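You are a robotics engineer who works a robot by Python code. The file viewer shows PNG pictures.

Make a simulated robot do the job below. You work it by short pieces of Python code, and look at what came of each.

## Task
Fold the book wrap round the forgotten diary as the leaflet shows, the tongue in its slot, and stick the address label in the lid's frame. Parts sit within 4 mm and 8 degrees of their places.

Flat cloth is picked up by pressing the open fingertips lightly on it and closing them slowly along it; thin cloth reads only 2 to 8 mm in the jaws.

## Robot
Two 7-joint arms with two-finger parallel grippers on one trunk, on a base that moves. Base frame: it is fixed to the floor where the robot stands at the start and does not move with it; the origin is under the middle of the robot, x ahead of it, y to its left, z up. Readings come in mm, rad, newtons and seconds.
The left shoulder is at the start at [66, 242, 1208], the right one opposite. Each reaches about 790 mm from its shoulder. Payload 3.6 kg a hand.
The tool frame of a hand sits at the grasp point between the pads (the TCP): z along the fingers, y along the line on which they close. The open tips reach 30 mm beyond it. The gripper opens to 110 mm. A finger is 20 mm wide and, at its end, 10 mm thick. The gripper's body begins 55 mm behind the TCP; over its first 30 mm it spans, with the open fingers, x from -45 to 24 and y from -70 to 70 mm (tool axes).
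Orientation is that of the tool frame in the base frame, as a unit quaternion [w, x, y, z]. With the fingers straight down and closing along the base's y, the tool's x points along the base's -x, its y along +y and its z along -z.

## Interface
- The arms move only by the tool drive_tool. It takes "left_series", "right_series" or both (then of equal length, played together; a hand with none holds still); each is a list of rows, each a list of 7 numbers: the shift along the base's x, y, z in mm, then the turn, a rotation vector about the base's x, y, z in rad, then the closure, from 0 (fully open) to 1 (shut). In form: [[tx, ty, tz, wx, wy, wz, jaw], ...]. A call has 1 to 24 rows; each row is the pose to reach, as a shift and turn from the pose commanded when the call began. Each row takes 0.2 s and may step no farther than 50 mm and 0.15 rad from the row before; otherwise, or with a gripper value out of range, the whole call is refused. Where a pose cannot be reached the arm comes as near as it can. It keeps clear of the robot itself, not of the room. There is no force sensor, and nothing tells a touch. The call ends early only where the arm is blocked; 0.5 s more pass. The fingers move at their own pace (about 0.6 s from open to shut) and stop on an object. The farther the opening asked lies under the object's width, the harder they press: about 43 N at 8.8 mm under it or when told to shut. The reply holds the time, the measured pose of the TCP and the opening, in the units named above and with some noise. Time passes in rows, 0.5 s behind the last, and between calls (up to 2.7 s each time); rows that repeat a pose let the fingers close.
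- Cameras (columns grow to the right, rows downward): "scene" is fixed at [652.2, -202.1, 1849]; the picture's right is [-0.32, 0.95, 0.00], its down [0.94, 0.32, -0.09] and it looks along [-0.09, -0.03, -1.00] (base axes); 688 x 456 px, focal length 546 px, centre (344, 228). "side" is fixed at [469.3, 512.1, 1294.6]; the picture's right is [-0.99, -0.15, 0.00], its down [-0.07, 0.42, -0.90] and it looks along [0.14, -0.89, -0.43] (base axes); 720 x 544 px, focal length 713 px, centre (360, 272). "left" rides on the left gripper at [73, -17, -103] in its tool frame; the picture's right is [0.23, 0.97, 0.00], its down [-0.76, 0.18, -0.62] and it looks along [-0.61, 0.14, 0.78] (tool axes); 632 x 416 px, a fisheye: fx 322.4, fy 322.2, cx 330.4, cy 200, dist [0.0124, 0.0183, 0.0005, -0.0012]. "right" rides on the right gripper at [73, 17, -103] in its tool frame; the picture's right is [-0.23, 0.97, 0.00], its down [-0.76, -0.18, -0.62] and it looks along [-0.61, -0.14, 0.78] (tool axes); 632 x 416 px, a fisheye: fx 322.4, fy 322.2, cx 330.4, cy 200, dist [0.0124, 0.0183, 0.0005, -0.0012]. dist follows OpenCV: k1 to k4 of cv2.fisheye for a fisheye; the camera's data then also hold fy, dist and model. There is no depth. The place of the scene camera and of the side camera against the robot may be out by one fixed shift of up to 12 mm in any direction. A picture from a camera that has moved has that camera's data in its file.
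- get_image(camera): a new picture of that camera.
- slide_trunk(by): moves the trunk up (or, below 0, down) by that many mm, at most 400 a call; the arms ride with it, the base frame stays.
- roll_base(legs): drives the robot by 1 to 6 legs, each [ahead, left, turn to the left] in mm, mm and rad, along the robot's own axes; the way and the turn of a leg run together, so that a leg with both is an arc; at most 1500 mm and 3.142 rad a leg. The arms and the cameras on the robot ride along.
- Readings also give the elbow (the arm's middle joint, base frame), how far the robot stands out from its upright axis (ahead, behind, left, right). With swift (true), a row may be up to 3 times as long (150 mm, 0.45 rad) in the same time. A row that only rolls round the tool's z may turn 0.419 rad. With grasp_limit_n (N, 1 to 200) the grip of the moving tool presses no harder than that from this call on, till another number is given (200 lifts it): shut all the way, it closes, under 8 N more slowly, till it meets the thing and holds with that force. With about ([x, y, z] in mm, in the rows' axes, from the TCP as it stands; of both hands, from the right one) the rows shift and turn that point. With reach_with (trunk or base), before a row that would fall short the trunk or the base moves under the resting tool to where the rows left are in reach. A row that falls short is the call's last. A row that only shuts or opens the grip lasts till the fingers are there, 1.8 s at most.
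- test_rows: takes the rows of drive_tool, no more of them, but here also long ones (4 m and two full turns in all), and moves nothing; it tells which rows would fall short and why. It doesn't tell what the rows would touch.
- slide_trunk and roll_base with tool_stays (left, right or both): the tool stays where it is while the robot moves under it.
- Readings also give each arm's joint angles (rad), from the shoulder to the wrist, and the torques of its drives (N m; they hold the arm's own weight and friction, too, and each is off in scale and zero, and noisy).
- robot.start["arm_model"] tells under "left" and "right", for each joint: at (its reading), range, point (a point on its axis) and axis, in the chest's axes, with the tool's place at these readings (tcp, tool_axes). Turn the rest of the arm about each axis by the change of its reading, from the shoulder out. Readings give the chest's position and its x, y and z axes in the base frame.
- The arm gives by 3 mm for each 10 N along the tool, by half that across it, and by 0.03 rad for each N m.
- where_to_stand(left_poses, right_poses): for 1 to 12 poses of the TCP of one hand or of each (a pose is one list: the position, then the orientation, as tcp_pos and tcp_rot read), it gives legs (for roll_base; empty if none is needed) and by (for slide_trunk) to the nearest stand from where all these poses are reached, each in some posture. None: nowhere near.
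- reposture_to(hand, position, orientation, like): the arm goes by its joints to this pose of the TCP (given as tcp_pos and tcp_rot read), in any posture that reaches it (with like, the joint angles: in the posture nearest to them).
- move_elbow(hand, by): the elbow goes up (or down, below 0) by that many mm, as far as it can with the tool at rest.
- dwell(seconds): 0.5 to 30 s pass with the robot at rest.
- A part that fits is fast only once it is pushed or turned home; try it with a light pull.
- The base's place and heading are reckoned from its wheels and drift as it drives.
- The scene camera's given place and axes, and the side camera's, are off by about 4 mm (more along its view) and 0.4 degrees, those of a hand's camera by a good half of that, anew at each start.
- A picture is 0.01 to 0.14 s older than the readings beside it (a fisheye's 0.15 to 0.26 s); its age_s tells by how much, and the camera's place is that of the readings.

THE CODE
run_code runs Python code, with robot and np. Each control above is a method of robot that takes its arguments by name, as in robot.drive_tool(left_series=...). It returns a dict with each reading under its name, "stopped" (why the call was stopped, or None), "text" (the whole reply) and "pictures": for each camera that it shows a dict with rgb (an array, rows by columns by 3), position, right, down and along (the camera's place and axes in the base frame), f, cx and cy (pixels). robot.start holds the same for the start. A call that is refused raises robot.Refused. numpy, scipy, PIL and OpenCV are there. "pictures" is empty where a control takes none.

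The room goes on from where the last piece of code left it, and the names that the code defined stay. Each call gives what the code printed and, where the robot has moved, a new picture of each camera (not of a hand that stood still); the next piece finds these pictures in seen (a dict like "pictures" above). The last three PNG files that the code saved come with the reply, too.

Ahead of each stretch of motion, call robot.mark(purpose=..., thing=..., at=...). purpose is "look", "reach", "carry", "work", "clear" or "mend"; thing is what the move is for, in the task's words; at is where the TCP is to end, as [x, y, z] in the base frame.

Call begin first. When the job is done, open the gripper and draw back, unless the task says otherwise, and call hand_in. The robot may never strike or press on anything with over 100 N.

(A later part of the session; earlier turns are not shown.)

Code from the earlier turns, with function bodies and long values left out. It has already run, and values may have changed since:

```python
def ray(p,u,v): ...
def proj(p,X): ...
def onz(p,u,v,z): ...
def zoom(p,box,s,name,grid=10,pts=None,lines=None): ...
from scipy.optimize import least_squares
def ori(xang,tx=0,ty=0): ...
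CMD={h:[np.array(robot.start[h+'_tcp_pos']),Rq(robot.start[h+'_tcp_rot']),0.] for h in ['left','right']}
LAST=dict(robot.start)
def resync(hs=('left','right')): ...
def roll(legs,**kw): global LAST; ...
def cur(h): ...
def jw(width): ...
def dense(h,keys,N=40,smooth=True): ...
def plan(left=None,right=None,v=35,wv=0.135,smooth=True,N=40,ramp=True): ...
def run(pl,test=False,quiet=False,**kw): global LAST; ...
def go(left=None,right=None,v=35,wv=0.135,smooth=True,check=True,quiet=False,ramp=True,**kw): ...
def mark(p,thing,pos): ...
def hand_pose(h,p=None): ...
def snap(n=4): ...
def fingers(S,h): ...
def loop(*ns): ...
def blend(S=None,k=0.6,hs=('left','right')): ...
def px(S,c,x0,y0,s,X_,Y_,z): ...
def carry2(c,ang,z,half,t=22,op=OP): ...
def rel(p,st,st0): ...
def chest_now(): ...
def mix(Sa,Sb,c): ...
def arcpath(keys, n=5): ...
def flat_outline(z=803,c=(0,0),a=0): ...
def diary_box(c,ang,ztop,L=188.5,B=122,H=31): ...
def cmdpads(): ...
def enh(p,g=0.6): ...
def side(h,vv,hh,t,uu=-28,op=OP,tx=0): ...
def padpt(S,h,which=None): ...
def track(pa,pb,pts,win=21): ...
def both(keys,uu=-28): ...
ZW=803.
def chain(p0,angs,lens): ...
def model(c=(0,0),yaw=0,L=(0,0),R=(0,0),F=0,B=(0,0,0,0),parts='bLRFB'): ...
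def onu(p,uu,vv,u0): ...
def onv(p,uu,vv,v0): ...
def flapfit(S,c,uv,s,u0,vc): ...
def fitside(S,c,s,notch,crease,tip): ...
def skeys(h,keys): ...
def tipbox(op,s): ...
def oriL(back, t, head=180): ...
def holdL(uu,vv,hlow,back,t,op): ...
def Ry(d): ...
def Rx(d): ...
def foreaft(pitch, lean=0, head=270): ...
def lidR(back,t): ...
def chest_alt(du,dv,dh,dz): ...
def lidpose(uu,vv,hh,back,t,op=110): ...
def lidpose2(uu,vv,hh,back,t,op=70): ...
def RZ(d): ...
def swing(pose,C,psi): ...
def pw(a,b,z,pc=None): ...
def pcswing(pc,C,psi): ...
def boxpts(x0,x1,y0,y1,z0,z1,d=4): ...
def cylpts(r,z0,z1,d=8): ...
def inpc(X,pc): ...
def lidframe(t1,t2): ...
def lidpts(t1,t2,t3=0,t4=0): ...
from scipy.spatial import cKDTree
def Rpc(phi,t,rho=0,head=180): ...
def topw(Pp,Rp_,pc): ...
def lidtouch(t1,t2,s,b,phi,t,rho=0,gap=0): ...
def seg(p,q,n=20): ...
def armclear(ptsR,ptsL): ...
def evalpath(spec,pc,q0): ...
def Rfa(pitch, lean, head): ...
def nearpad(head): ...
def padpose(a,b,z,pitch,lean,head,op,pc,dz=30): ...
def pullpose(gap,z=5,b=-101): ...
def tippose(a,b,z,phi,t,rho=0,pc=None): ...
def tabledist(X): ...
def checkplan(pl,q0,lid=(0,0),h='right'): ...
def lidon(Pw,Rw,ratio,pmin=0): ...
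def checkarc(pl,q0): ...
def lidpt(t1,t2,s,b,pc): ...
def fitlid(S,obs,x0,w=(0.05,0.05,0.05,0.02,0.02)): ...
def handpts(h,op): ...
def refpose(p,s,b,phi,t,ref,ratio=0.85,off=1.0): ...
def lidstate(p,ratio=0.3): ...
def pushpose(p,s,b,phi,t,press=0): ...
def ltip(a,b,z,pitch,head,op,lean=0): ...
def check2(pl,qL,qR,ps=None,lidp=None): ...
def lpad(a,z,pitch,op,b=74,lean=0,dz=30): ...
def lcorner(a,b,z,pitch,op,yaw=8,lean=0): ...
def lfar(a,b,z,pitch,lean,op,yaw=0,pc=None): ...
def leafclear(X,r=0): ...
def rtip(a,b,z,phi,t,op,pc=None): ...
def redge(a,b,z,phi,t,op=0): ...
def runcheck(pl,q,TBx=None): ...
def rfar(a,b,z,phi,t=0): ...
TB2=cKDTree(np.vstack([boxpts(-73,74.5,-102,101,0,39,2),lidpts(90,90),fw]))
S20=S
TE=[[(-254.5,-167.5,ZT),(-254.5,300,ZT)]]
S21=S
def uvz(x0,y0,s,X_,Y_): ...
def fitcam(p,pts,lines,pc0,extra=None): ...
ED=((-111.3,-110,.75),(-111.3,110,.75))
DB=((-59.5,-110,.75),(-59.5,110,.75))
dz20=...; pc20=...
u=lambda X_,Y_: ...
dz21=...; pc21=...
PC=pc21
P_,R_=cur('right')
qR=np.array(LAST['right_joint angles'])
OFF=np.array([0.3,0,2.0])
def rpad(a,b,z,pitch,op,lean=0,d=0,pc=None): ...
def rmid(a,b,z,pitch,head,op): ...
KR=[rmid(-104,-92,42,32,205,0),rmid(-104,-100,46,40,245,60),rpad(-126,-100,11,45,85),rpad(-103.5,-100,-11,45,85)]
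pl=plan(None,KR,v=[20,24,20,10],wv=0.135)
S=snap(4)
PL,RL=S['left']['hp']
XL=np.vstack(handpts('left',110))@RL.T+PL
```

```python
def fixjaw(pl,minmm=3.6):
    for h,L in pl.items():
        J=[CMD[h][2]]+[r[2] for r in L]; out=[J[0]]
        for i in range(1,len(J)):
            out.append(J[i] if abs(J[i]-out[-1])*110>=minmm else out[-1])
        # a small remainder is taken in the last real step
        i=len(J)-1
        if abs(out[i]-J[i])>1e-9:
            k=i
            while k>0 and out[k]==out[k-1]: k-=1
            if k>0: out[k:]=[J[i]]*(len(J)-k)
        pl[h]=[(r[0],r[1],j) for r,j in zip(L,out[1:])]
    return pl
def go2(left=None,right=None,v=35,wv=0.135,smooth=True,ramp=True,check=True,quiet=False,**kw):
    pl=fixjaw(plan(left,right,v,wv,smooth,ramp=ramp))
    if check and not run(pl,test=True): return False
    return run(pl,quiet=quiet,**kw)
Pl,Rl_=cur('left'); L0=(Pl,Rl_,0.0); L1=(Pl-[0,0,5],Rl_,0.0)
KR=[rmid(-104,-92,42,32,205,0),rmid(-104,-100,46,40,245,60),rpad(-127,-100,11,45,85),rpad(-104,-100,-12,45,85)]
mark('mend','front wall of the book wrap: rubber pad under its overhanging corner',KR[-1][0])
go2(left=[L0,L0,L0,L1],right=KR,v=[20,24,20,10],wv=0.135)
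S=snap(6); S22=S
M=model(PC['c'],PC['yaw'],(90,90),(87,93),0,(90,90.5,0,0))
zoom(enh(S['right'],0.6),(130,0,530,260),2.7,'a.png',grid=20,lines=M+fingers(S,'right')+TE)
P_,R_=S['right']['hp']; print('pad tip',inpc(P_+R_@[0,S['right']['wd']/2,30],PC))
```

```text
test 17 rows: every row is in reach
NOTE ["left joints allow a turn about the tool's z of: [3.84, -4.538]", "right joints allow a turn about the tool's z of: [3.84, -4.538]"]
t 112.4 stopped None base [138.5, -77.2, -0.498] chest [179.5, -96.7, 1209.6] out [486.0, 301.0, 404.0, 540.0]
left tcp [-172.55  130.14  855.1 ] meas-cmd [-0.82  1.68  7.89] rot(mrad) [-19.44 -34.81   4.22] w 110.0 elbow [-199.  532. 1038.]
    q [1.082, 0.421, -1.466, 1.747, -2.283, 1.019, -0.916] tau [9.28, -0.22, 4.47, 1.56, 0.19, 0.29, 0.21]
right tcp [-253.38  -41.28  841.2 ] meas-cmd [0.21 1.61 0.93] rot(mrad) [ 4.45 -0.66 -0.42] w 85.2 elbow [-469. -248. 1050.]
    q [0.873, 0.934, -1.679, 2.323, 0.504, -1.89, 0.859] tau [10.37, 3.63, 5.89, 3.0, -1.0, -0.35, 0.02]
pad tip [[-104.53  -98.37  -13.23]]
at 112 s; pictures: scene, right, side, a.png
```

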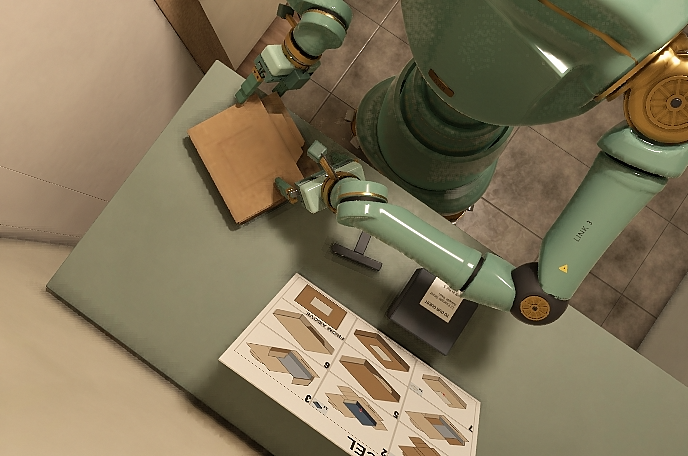

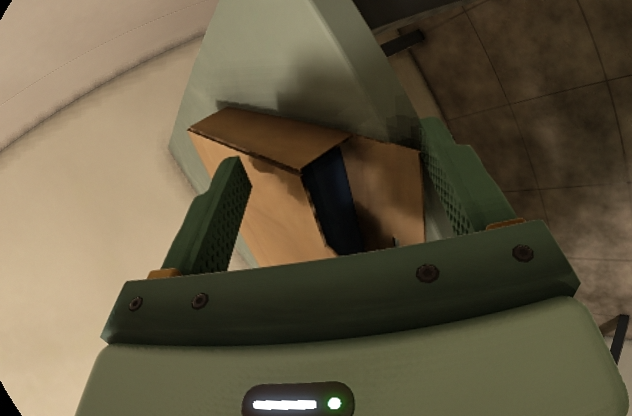

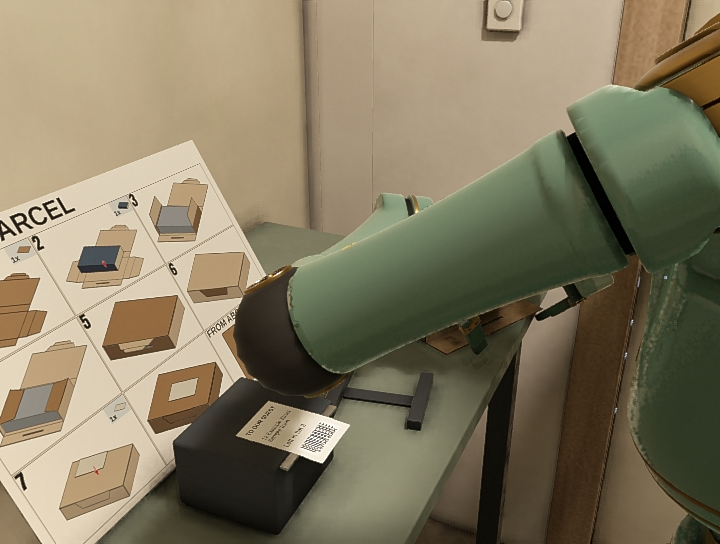

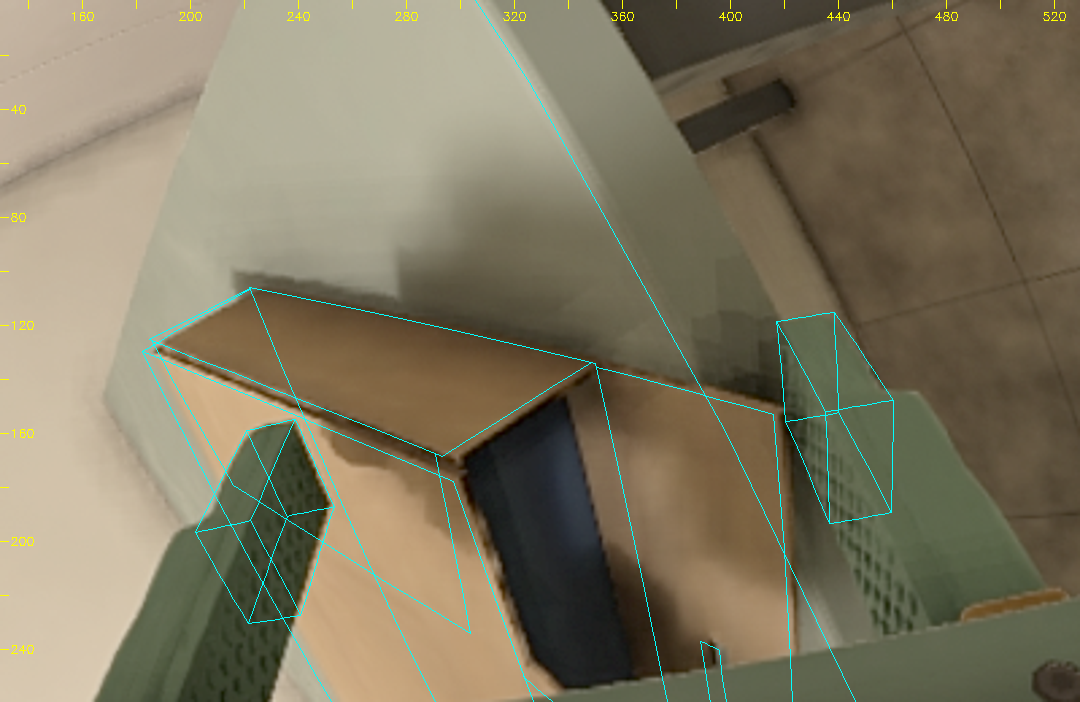

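```python
def wallpose(al,pitch,op=85,d=13,b=-100,bias=0.3):
    a_=np.radians(al); p=np.radians(pitch)
    return rpad(-72.7-38.6*np.cos(a_)-.75*np.sin(a_)+bias*np.cos(p),b,38.6*np.sin(a_)-.75*np.cos(a_)+bias*np.sin(p),pitch,op,0,d)
KA=[wallpose(3,45),wallpose(14,45),wallpose(27,43)]
mark('work','front wall of the book wrap',wallpose(65,22)[0])
go2(right=KA,v=5,wv=0.1)
S=snap(6); S23=S
M=model(PC['c'],PC['yaw'],(90,90),(90,90),27,(90,90.5,0,0))
zoom(enh(S['right'],0.6),(130,0,530,260),2.7,'a.png',grid=20,lines=M+fingers(S,'right')+TE)
zoom(enh(S['left'],0.7),(140,0,540,260),2.7,'b.png',grid=20,lines=M)
```

```text
test 6 rows: every row is in reach
NOTE ["right joints allow a turn about the tool's z of: [3.84, -4.363]"]
t 113.9 stopped None base [138.5, -77.3, -0.498] chest [179.6, -97.2, 1209.5] out [486.0, 301.0, 403.0, 543.0]
left tcp [-171.61  128.02  856.8 ] meas-cmd [ 0.12 -0.44  9.59] rot(mrad) [-20.94 -35.97   4.69] w 110.1 elbow [-199.  532. 1038.]
    q [1.082, 0.421, -1.466, 1.747, -2.283, 1.018, -0.918] tau [9.93, -0.28, 3.85, 1.82, 0.33, 0.56, 0.2]
right tcp [-248.15  -44.83  857.7 ] meas-cmd [-1.29  1.21 -1.78] rot(mrad) [-1.64  7.11  0.57] w 85.5 elbow [-467. -254. 1062.]
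    q [0.911, 0.955, -1.632, 2.361, 0.62, -1.901, 0.815] tau [13.94, 2.45, 8.9, 3.94, -1.86, -0.59, 0.12]
at 114 s; pictures: scene, right, side, a.png, b.png
```

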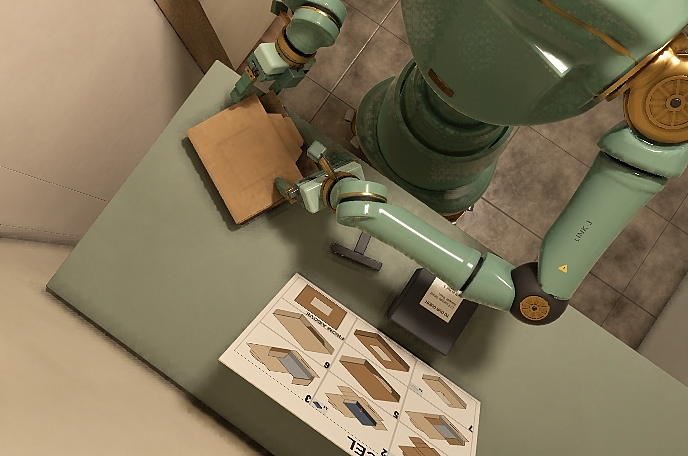

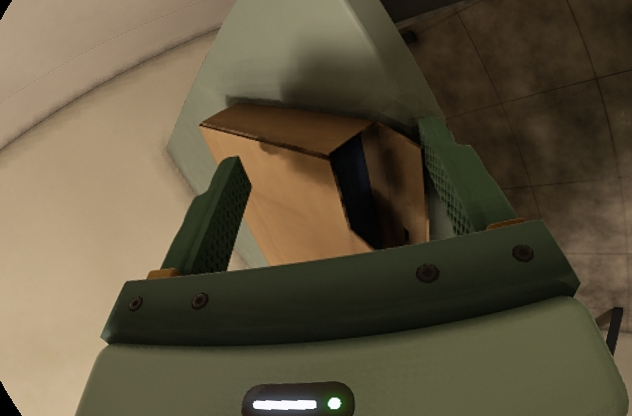

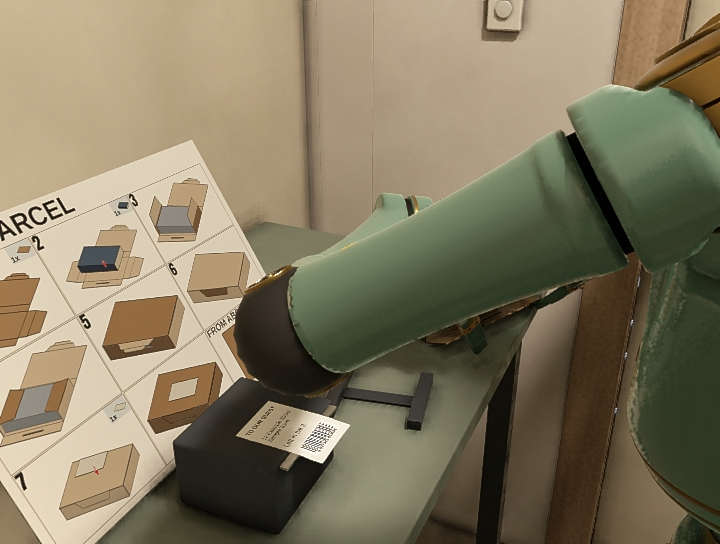

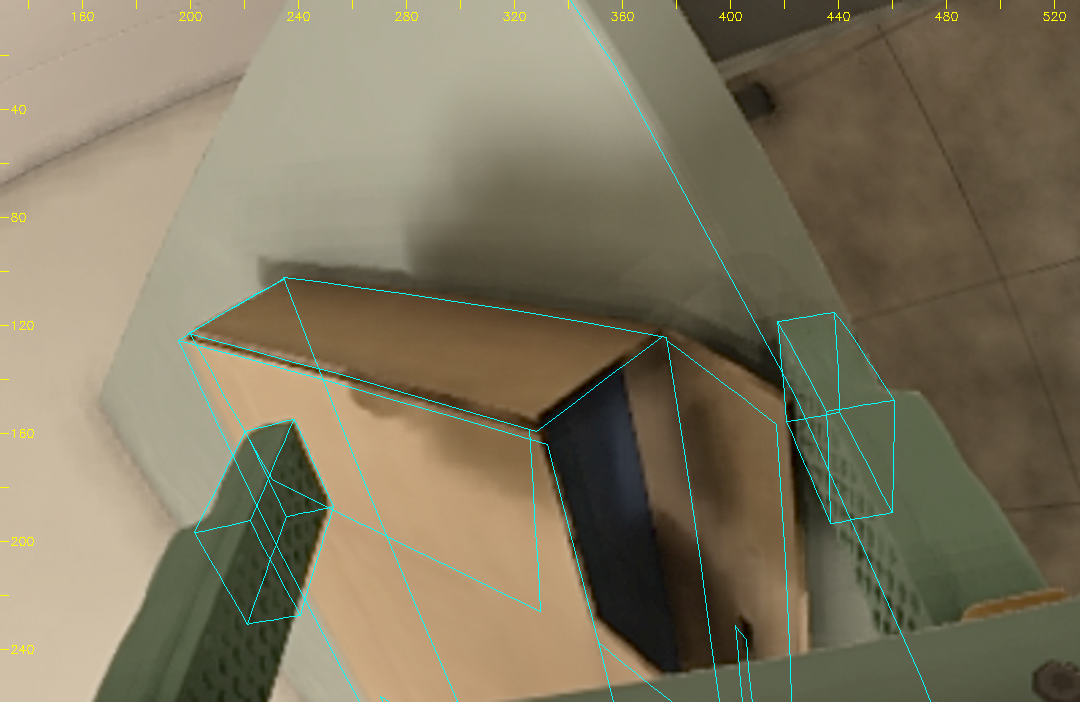

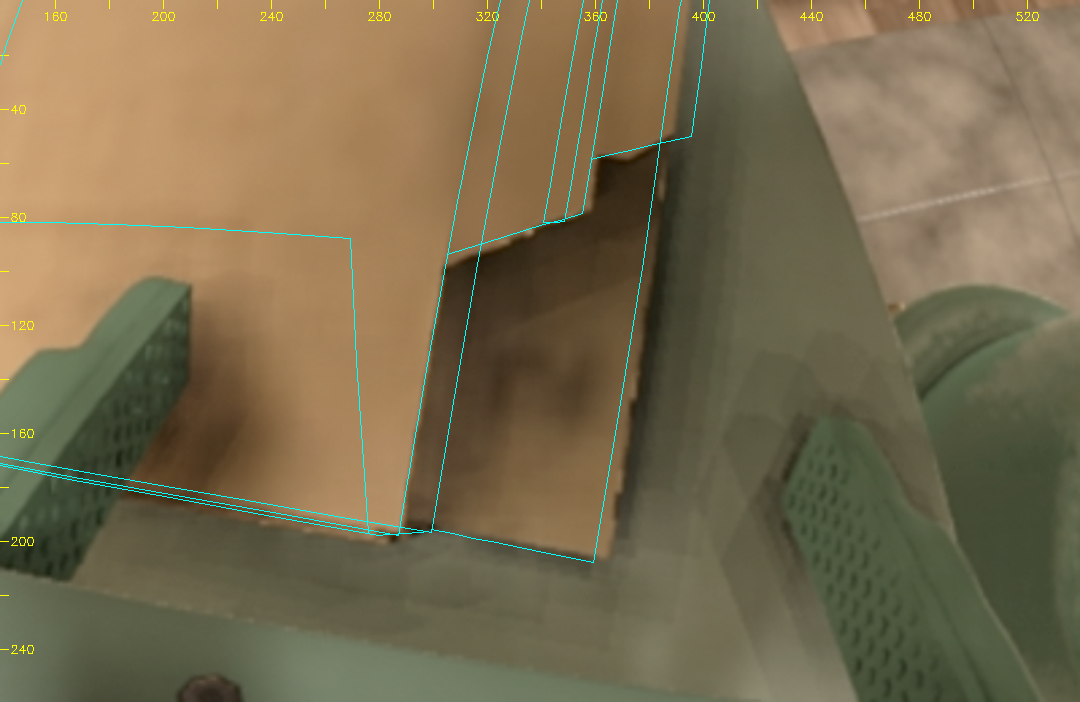

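```python
zoom(enh(S['right'],0.55),(300,90,470,260),6,'a.png')
zoom(enh(S22['right'],0.55),(280,90,450,260),6,'b.png')
zoom(mix(S22,S23,'scene'),(180,60,340,240),5.5,'c.png')
```

```text
at 114 s; pictures: a.png, b.png, c.png
```

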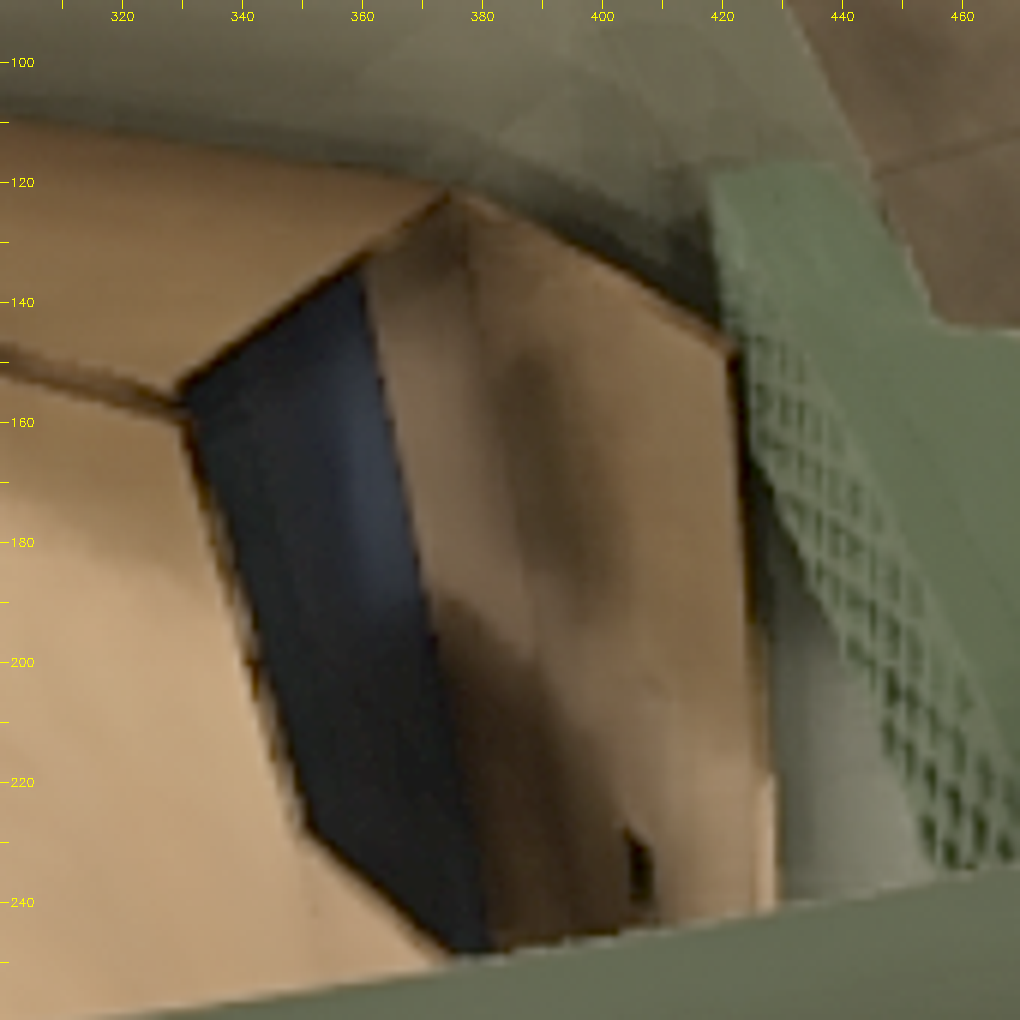

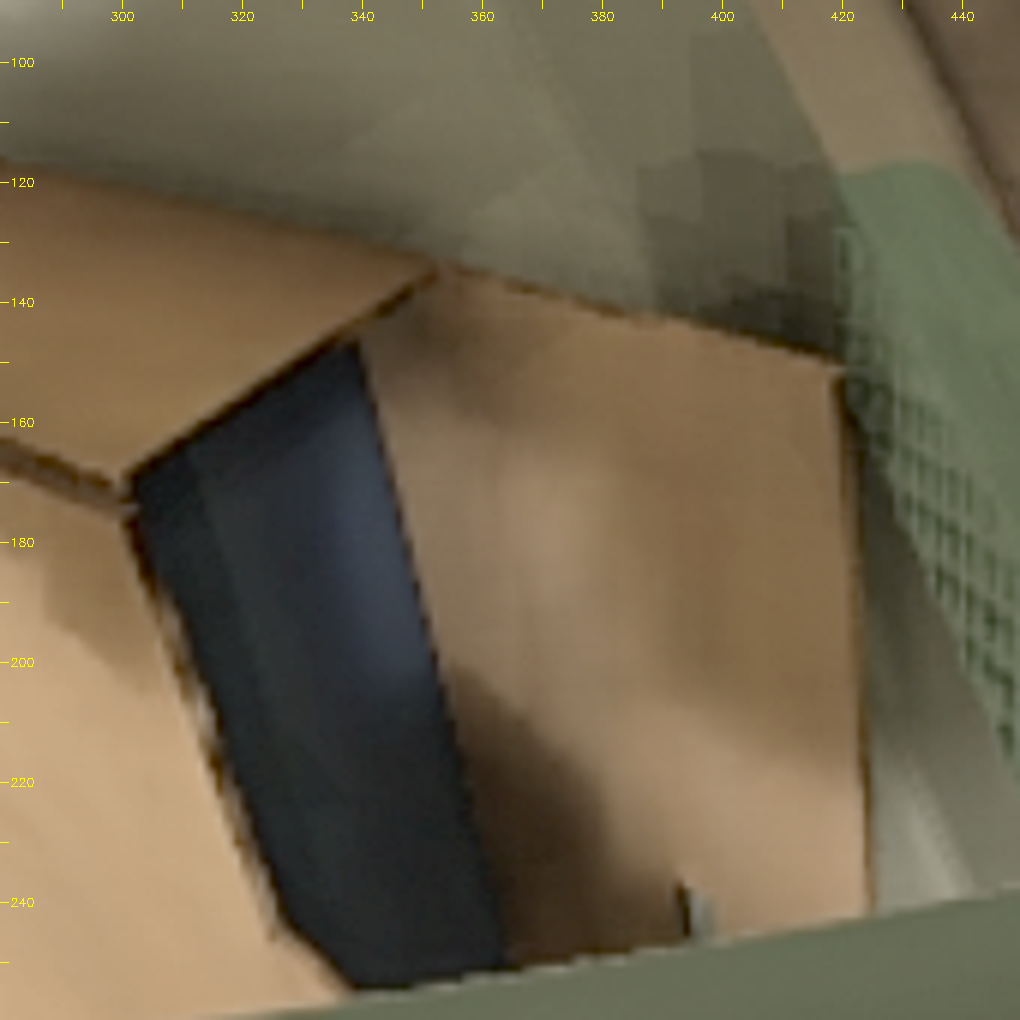

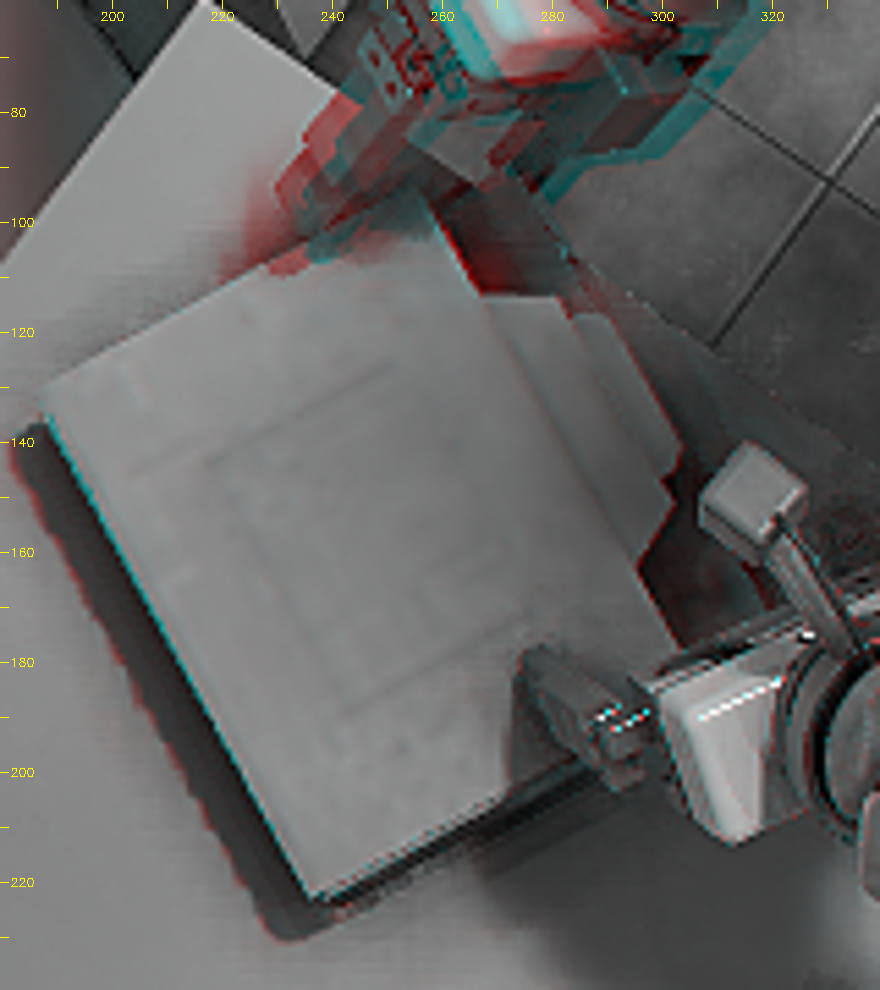

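```python
def onb(p,uv,b,pc):
    n=RZ(pc['yaw'])@[0,1,0]; d=ray(p,*uv); o=p['position']; return inpc(o+d*((pw(0,b,0,pc)-o)@n)/(d@n),pc)[0]
for Sx,x0,pts in ((S22,280,[(443,266),(845,368),(128,482),(128,515),(322,965)]),(S23,300,[(458,190),(735,348),(180,388),(182,420),(305,828)])):
    p=Sx['right']; P_,R_=p['hp']; T=inpc(P_+R_@[0,p['wd']/2,30],PC)[0]
    Q=[onb(p,uvz(x0,90,6,*q_),-99.5,PC) for q_ in pts[:4]]
    print('tip',T,'hinge',Q[0],'edge',Q[1],'walltop',Q[2],'lid',Q[3],'len',np.linalg.norm(Q[1]-Q[0]),'ang',np.degrees(np.arctan2(Q[1][2]-Q[0][2],Q[0][0]-Q[1][0])),'edge in tool',R_.T@(pw(*Q[1])-P_))
```

```text
tip [-104.53  -98.37  -13.23] hinge [-73.43 -99.5   -1.61] edge [-112.21  -99.5    -2.06] walltop [-72.51 -99.5   33.44] lid [-75.92 -99.5   36.37] len 38.79014146145609 ang -0.6726970406928724 edge in tool [ 1.1  40.16 16.66]
tip [-100.29  -99.87    3.49] hinge [-69.46 -99.5   -4.01] edge [-105.5   -99.5    10.29] walltop [-68.55 -99.5   32.34] lid [-72.01 -99.5   35.84] len 38.774087127021325 ang 21.641106304318594 edge in tool [-0.34 41.97 21.47]
at 114 s; pictures: none, as the robot has not moved
```

```python
HG=[-67.7,-0.1]
def wallpose(al,pitch,op=85,d=8.5,b=-98,bias=0.3):
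    a_=np.radians(al); p=np.radians(pitch)
    return rpad(HG[0]-38.7*np.cos(a_)-.75*np.sin(a_)+bias*np.cos(p),b,HG[1]+38.7*np.sin(a_)-.75*np.cos(a_)+bias*np.sin(p),pitch,op,0,d)
KA=[wallpose(34,43,d=9),wallpose(47,40,d=9.5),wallpose(58,31,d=10,b=-96),wallpose(68,22,d=10,b=-94)]
go2(right=KA,v=7,wv=0.08)
S=snap(6); S24=S
M=model(PC['c'],PC['yaw'],(90,90),(90,90),68,(90,90.5,0,0))
zoom(enh(S['right'],0.55),(300,80,470,250),6,'a.png',lines=fingers(S,'right'))
zoom(enh(S['left'],0.7),(140,0,540,260),2.7,'b.png',grid=20,lines=M)
zoom(mix(S23,S24,'scene'),(180,60,340,240),5.5,'c.png')
```

```text
test 8 rows: every row is in reach
NOTE ["right joints allow a turn about the tool's z of: [2.618, -3.665]"]
t 116.0 stopped None base [138.5, -77.2, -0.498] chest [179.5, -97.1, 1210.0] out [487.0, 301.0, 403.0, 544.0]
left tcp [-170.64  128.62  856.8 ] meas-cmd [1.09 0.16 9.59] rot(mrad) [-20.6  -35.42   6.45] w 110.1 elbow [-194.  529. 1040.]
    q [1.082, 0.421, -1.464, 1.742, -2.283, 1.016, -0.918] tau [9.15, -1.13, 3.34, 2.35, 0.69, 0.75, 0.12]
right tcp [-211.72  -54.04  871.3 ] meas-cmd [-0.92  2.33  0.22] rot(mrad) [ 2.09 -2.52  4.36] w 85.4 elbow [-439. -260. 1102.]
    q [1.131, 0.96, -1.517, 2.204, 1.19, -1.698, 0.504] tau [15.6, 2.99, 10.3, 1.49, -1.67, -0.19, 0.09]
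at 116 s; pictures: scene, right, side, a.png, b.png, c.png
```

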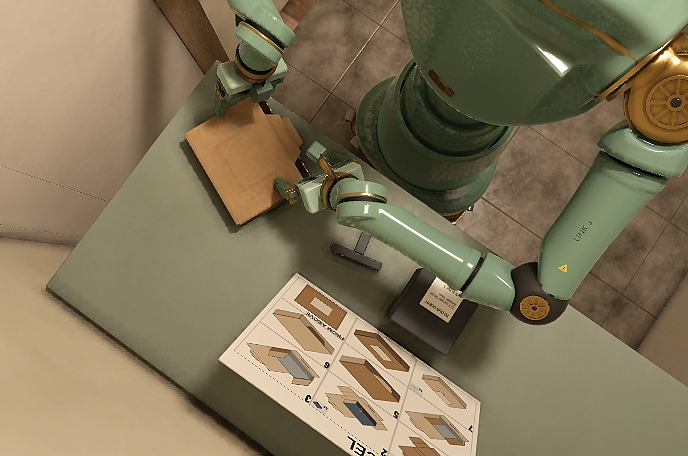

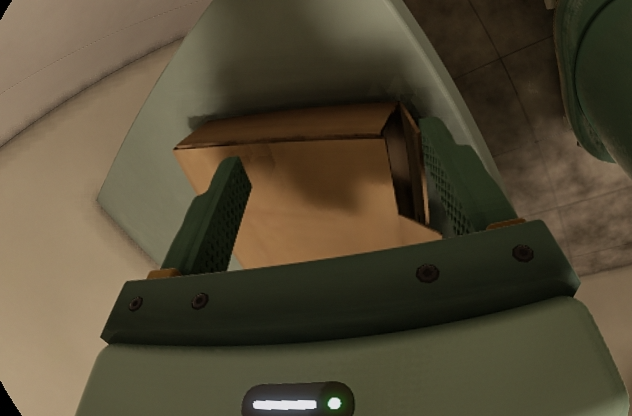

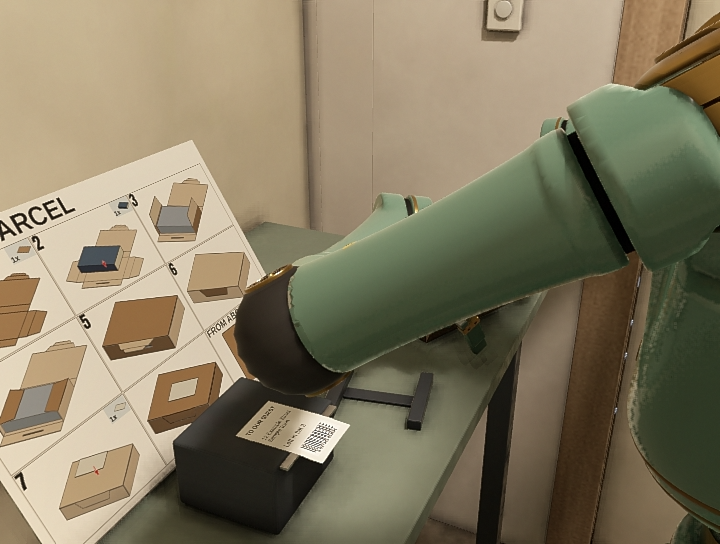

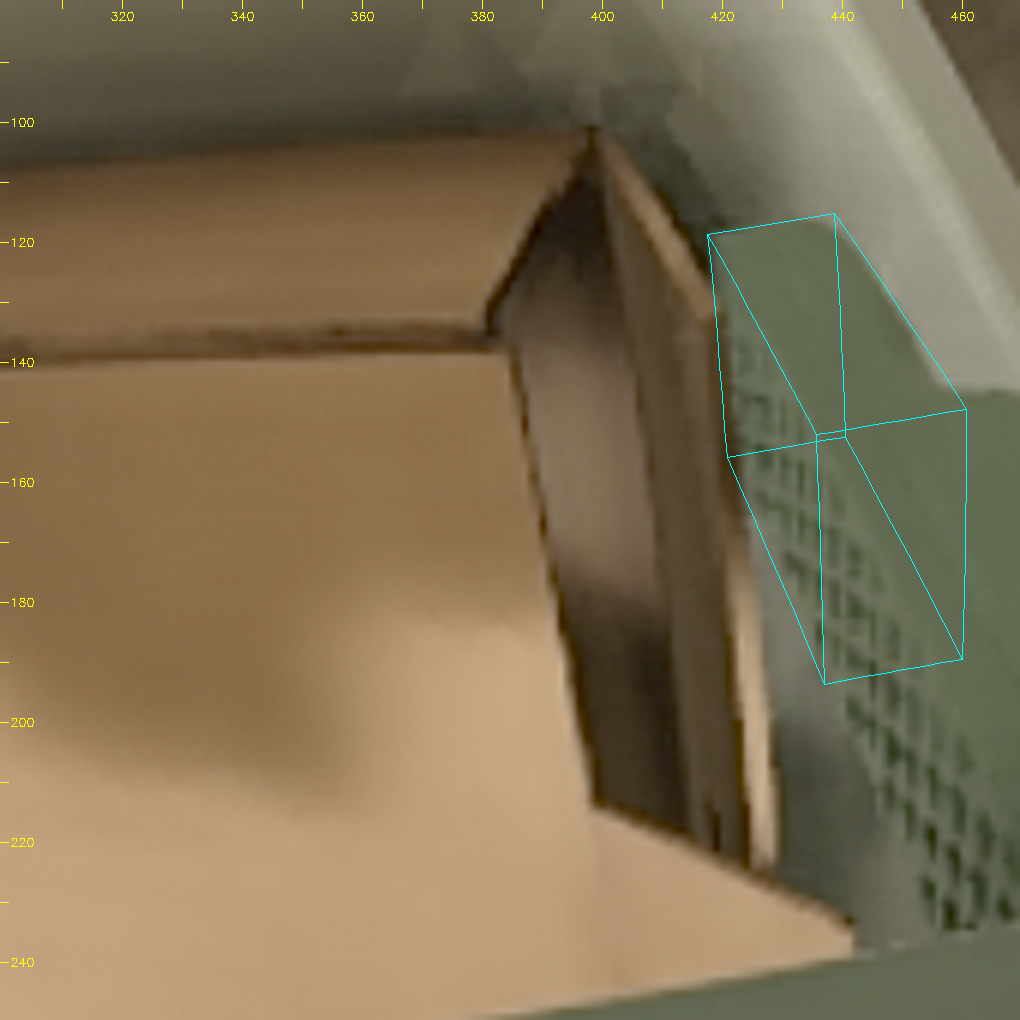

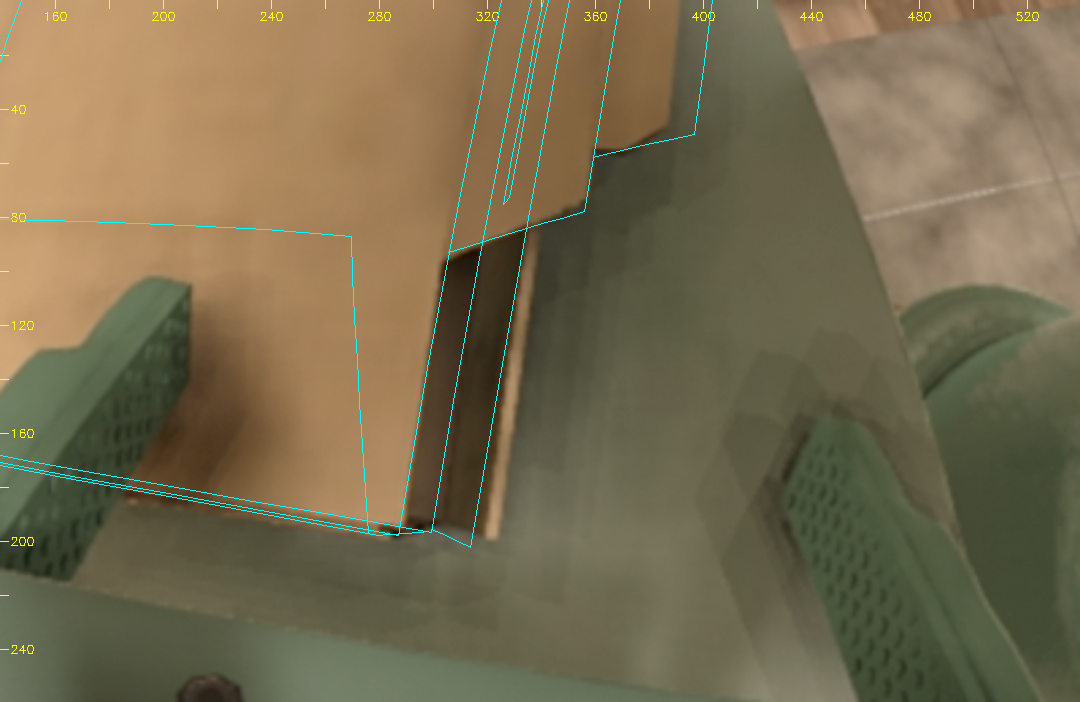

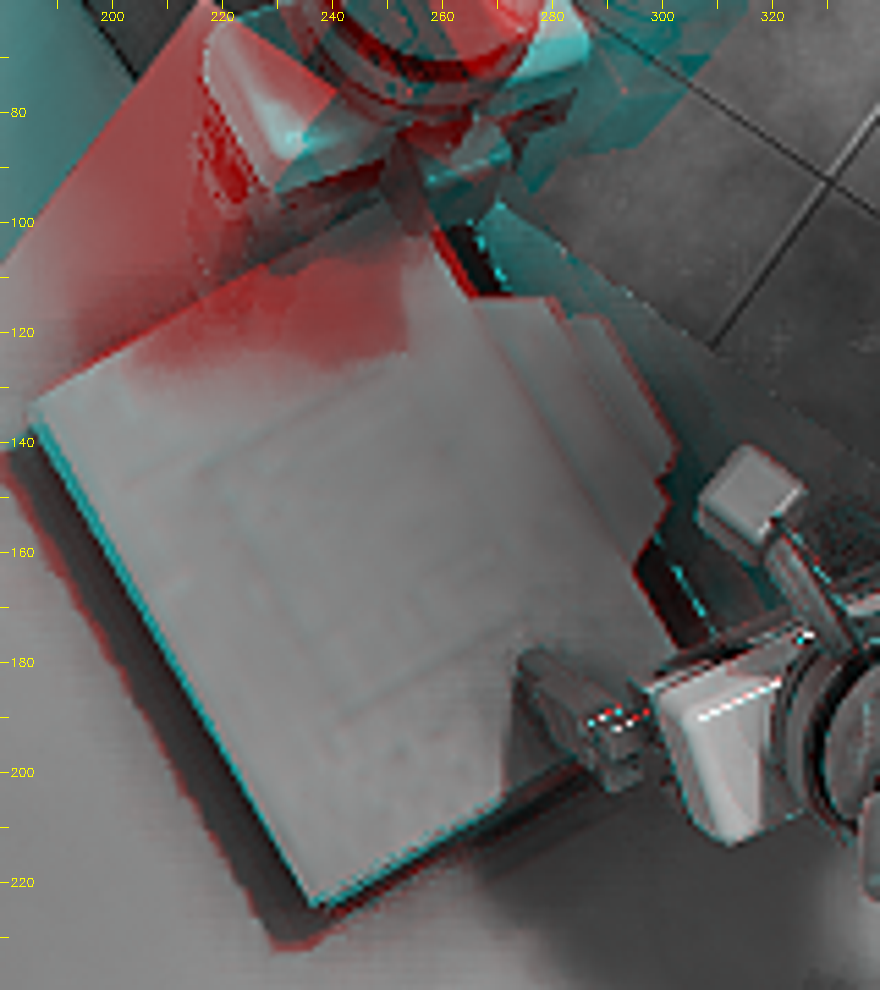

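```python
S=snap(10); S24=S
zoom(enh(S['left'],0.6),(260,30,420,220),5.5,'a.png')
zoom(enh(S['scene'],0.7),(175,85,335,245),6,'c.png')
p=S['right']; P_,R_=p['hp']; T=inpc(P_+R_@[0,p['wd']/2,30],PC)[0]
Q=[onb(p,uvz(300,80,6,*q_),-99.5+2,PC) for q_ in [(594,130),(712,305),(488,312),(508,350)]]
print('tip',T,'hinge',Q[0],'edge',Q[1],'walltop',Q[2],'lid',Q[3],'len',np.linalg.norm(Q[1]-Q[0]),'ang',np.degrees(np.arctan2(Q[1][2]-Q[0][2],Q[0][0]-Q[1][0])),'edge in tool',R_.T@(pw(*Q[1])-P_))
```

```text
tip [-80.25 -93.25  23.78] hinge [-64.06 -97.5   -9.26] edge [-80.21 -97.5   24.45] walltop [-62.7  -97.5   26.08] lid [-65.78 -97.5   31.98] len 37.37839973935197 ang 64.41011188246279 edge in tool [ 4.25 42.42 29.38]
at 116 s; pictures: a.png, c.png
```

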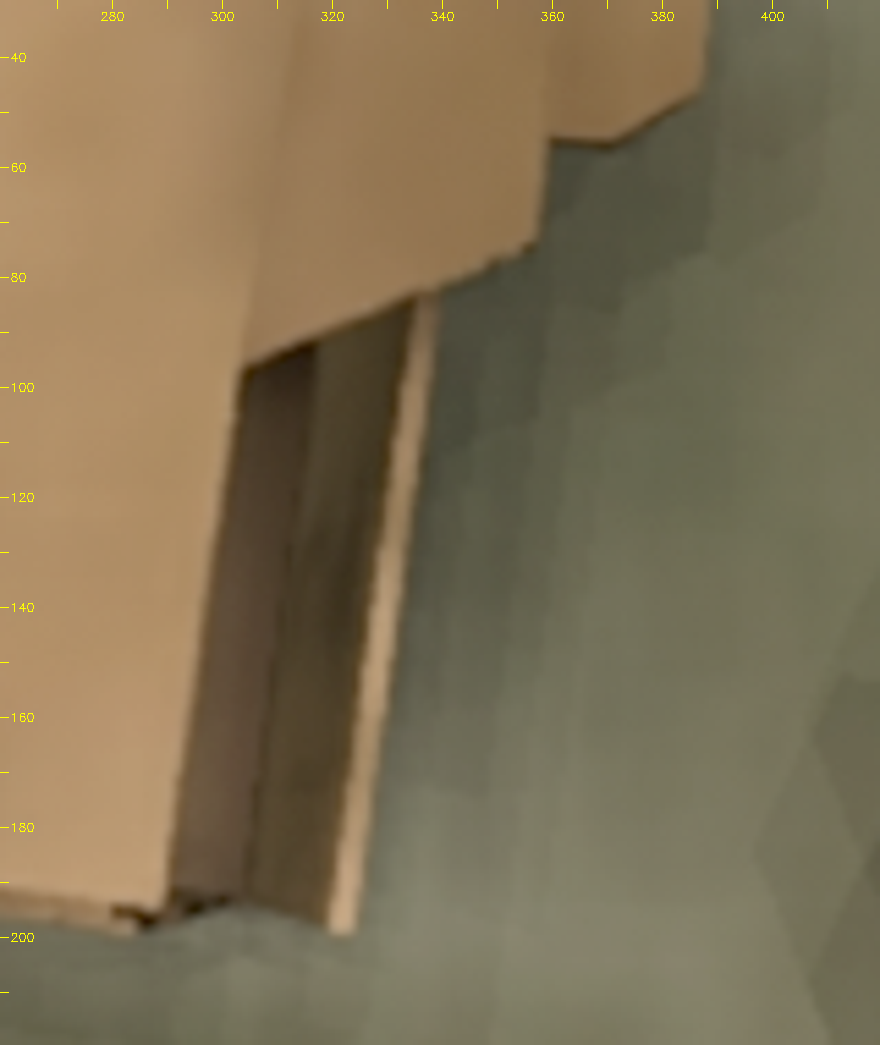

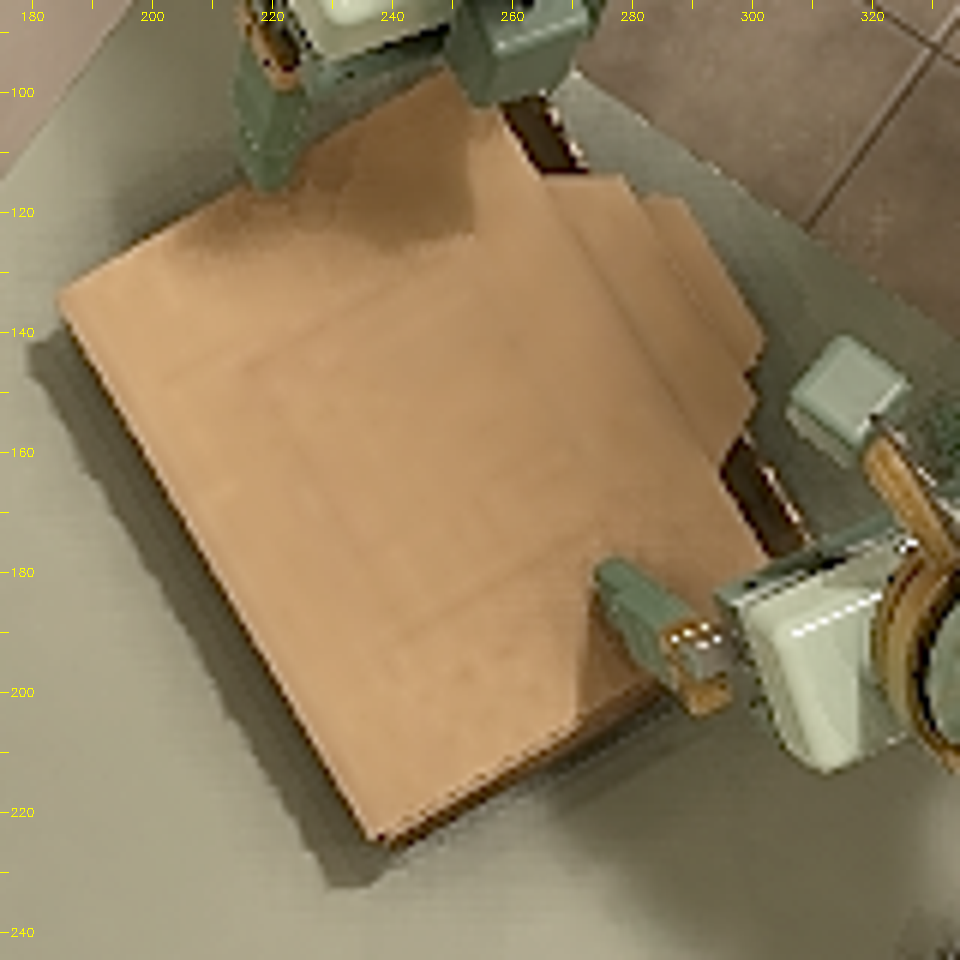

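```python
def fitscene(S,box,s,pts,pc0,z=40):
    def f(x): return np.concatenate([proj(S['scene'],pw(X[0],X[1],z,dict(c=x[:2],yaw=x[2])))[0]-uvz(box[0],box[1],s,*uv) for X,uv in pts])
    r=least_squares(f,[*pc0['c'],pc0['yaw']]); print('scene fit',r.x.round(2),r.fun.round(1)); return dict(c=r.x[:2],yaw=float(r.x[2]))
PC=fitscene(S,(175,85),6,[((74.3,-99.3),(58,296)),((74.3,99.3),(371,838)),((-75.5,-52),(541,178)),((-75.5,52),(720,470))],PC)
u=lambda X_,Y_:uvz(260,30,5.5,X_,Y_)
pcl,dzl=fitcam(S['left'],[((-75.5,99.3,39),u(168,902)),((-75.5,52,39),u(241,371)),((-72.7,99.3,0.9),u(250,897)),((-96.5,42,39),u(538,243)),((-96.5,32,39),u(548,137))],[],PC)
P_,R_=S['left']['hp']; far=inpc(P_+R_@[-10,-55,30],pcl)[0]-[0,0,dzl]; near=inpc(P_+R_@[-10,55,30],pcl)[0]-[0,0,dzl]
print('true far',far,'near',near); print('wall top',onb(S['left'],u(342,932),99.3,pcl)-[0,0,dzl])
P_,R_=cur('left'); print('cmd far',inpc(P_+R_@[-10,-55,30],PC),'near',inpc(P_+R_@[-10,55,30],PC), 'yaw',np.degrees(np.arctan2(*(RZ(-PC['yaw'])@R_@[0,-1,0])[[1,0]])))
```

```text
scene fit [-122.49    7.54  -23.78] [-0.5 -0.1  0.1  0.4  1.1  0.7 -0.7 -1. ]
da,db,dz,dyaw [ 0.41 -0.09 -3.47  0.57] res [ 1.6  1.5  3.2 -5.2 -2.1  1.1 -2.   1.7 -1.3  1.1  0.2]
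true far [-32.43  79.88  40.99] near [-138.8    85.46   13.54]
wall top [-88.64  99.3   35.99]
cmd far [[-34.25  78.77  26.  ]] near [[-141.71   84.21    3.13]] yaw -2.9015064679078217
at 116 s; pictures: none, as the robot has not moved
```

```python
KL=[lfar(-34.25,78.8,26.5,14.5,35,80,-1.5),lfar(-34.25,78.8,27,17.3,35,51,0)]
mark('work','front wall of the book wrap: left pad takes it over',KL[-1][0])
pl=plan(KL,None,v=4.3,wv=0.1,ramp=False,smooth=False); pl=fixjaw(pl); print([round(110*(1-r[2]),1) for r in pl['left']])
if run(pl,test=True): run(pl)
S=snap(6); S25=S
zoom(enh(S['left'],0.6),(220,30,440,240),4.5,'a.png',lines=fingers(S,'left'))
zoom(enh(S['right'],0.55),(300,80,470,250),6,'b.png')
zoom(mix(S24,S25,'scene'),(180,60,340,240),5.5,'c.png')
```

```text
[101.7, 93.3, 85.0, 76.5, 68.0, 59.5, 51.0]
test 7 rows: every row is in reach
NOTE ["left joints allow a turn about the tool's z of: [3.84, -4.363]"]
t 117.7 stopped None base [138.5, -77.2, -0.498] chest [179.0, -96.4, 1210.0] out [492.0, 301.0, 397.0, 544.0]
left tcp [-150.61  116.32  860.7 ] meas-cmd [-1.65  1.16  9.34] rot(mrad) [-16.97 -22.51   1.39] w 51.1 elbow [-198.  522. 1036.]
    q [1.079, 0.394, -1.449, 1.707, -2.361, 0.974, -0.869] tau [10.33, 0.04, 4.83, 0.47, -0.35, -0.01, 0.09]
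right tcp [-211.59  -54.11  871.5 ] meas-cmd [-0.79  2.27  0.42] rot(mrad) [ 4.19 -7.39 -1.28] w 85.2 elbow [-439. -260. 1102.]
    q [1.129, 0.96, -1.517, 2.204, 1.185, -1.695, 0.506] tau [13.57, 3.12, 8.48, 1.89, -0.53, -0.08, 0.04]
at 118 s; pictures: scene, left, side, a.png, b.png, c.png
```

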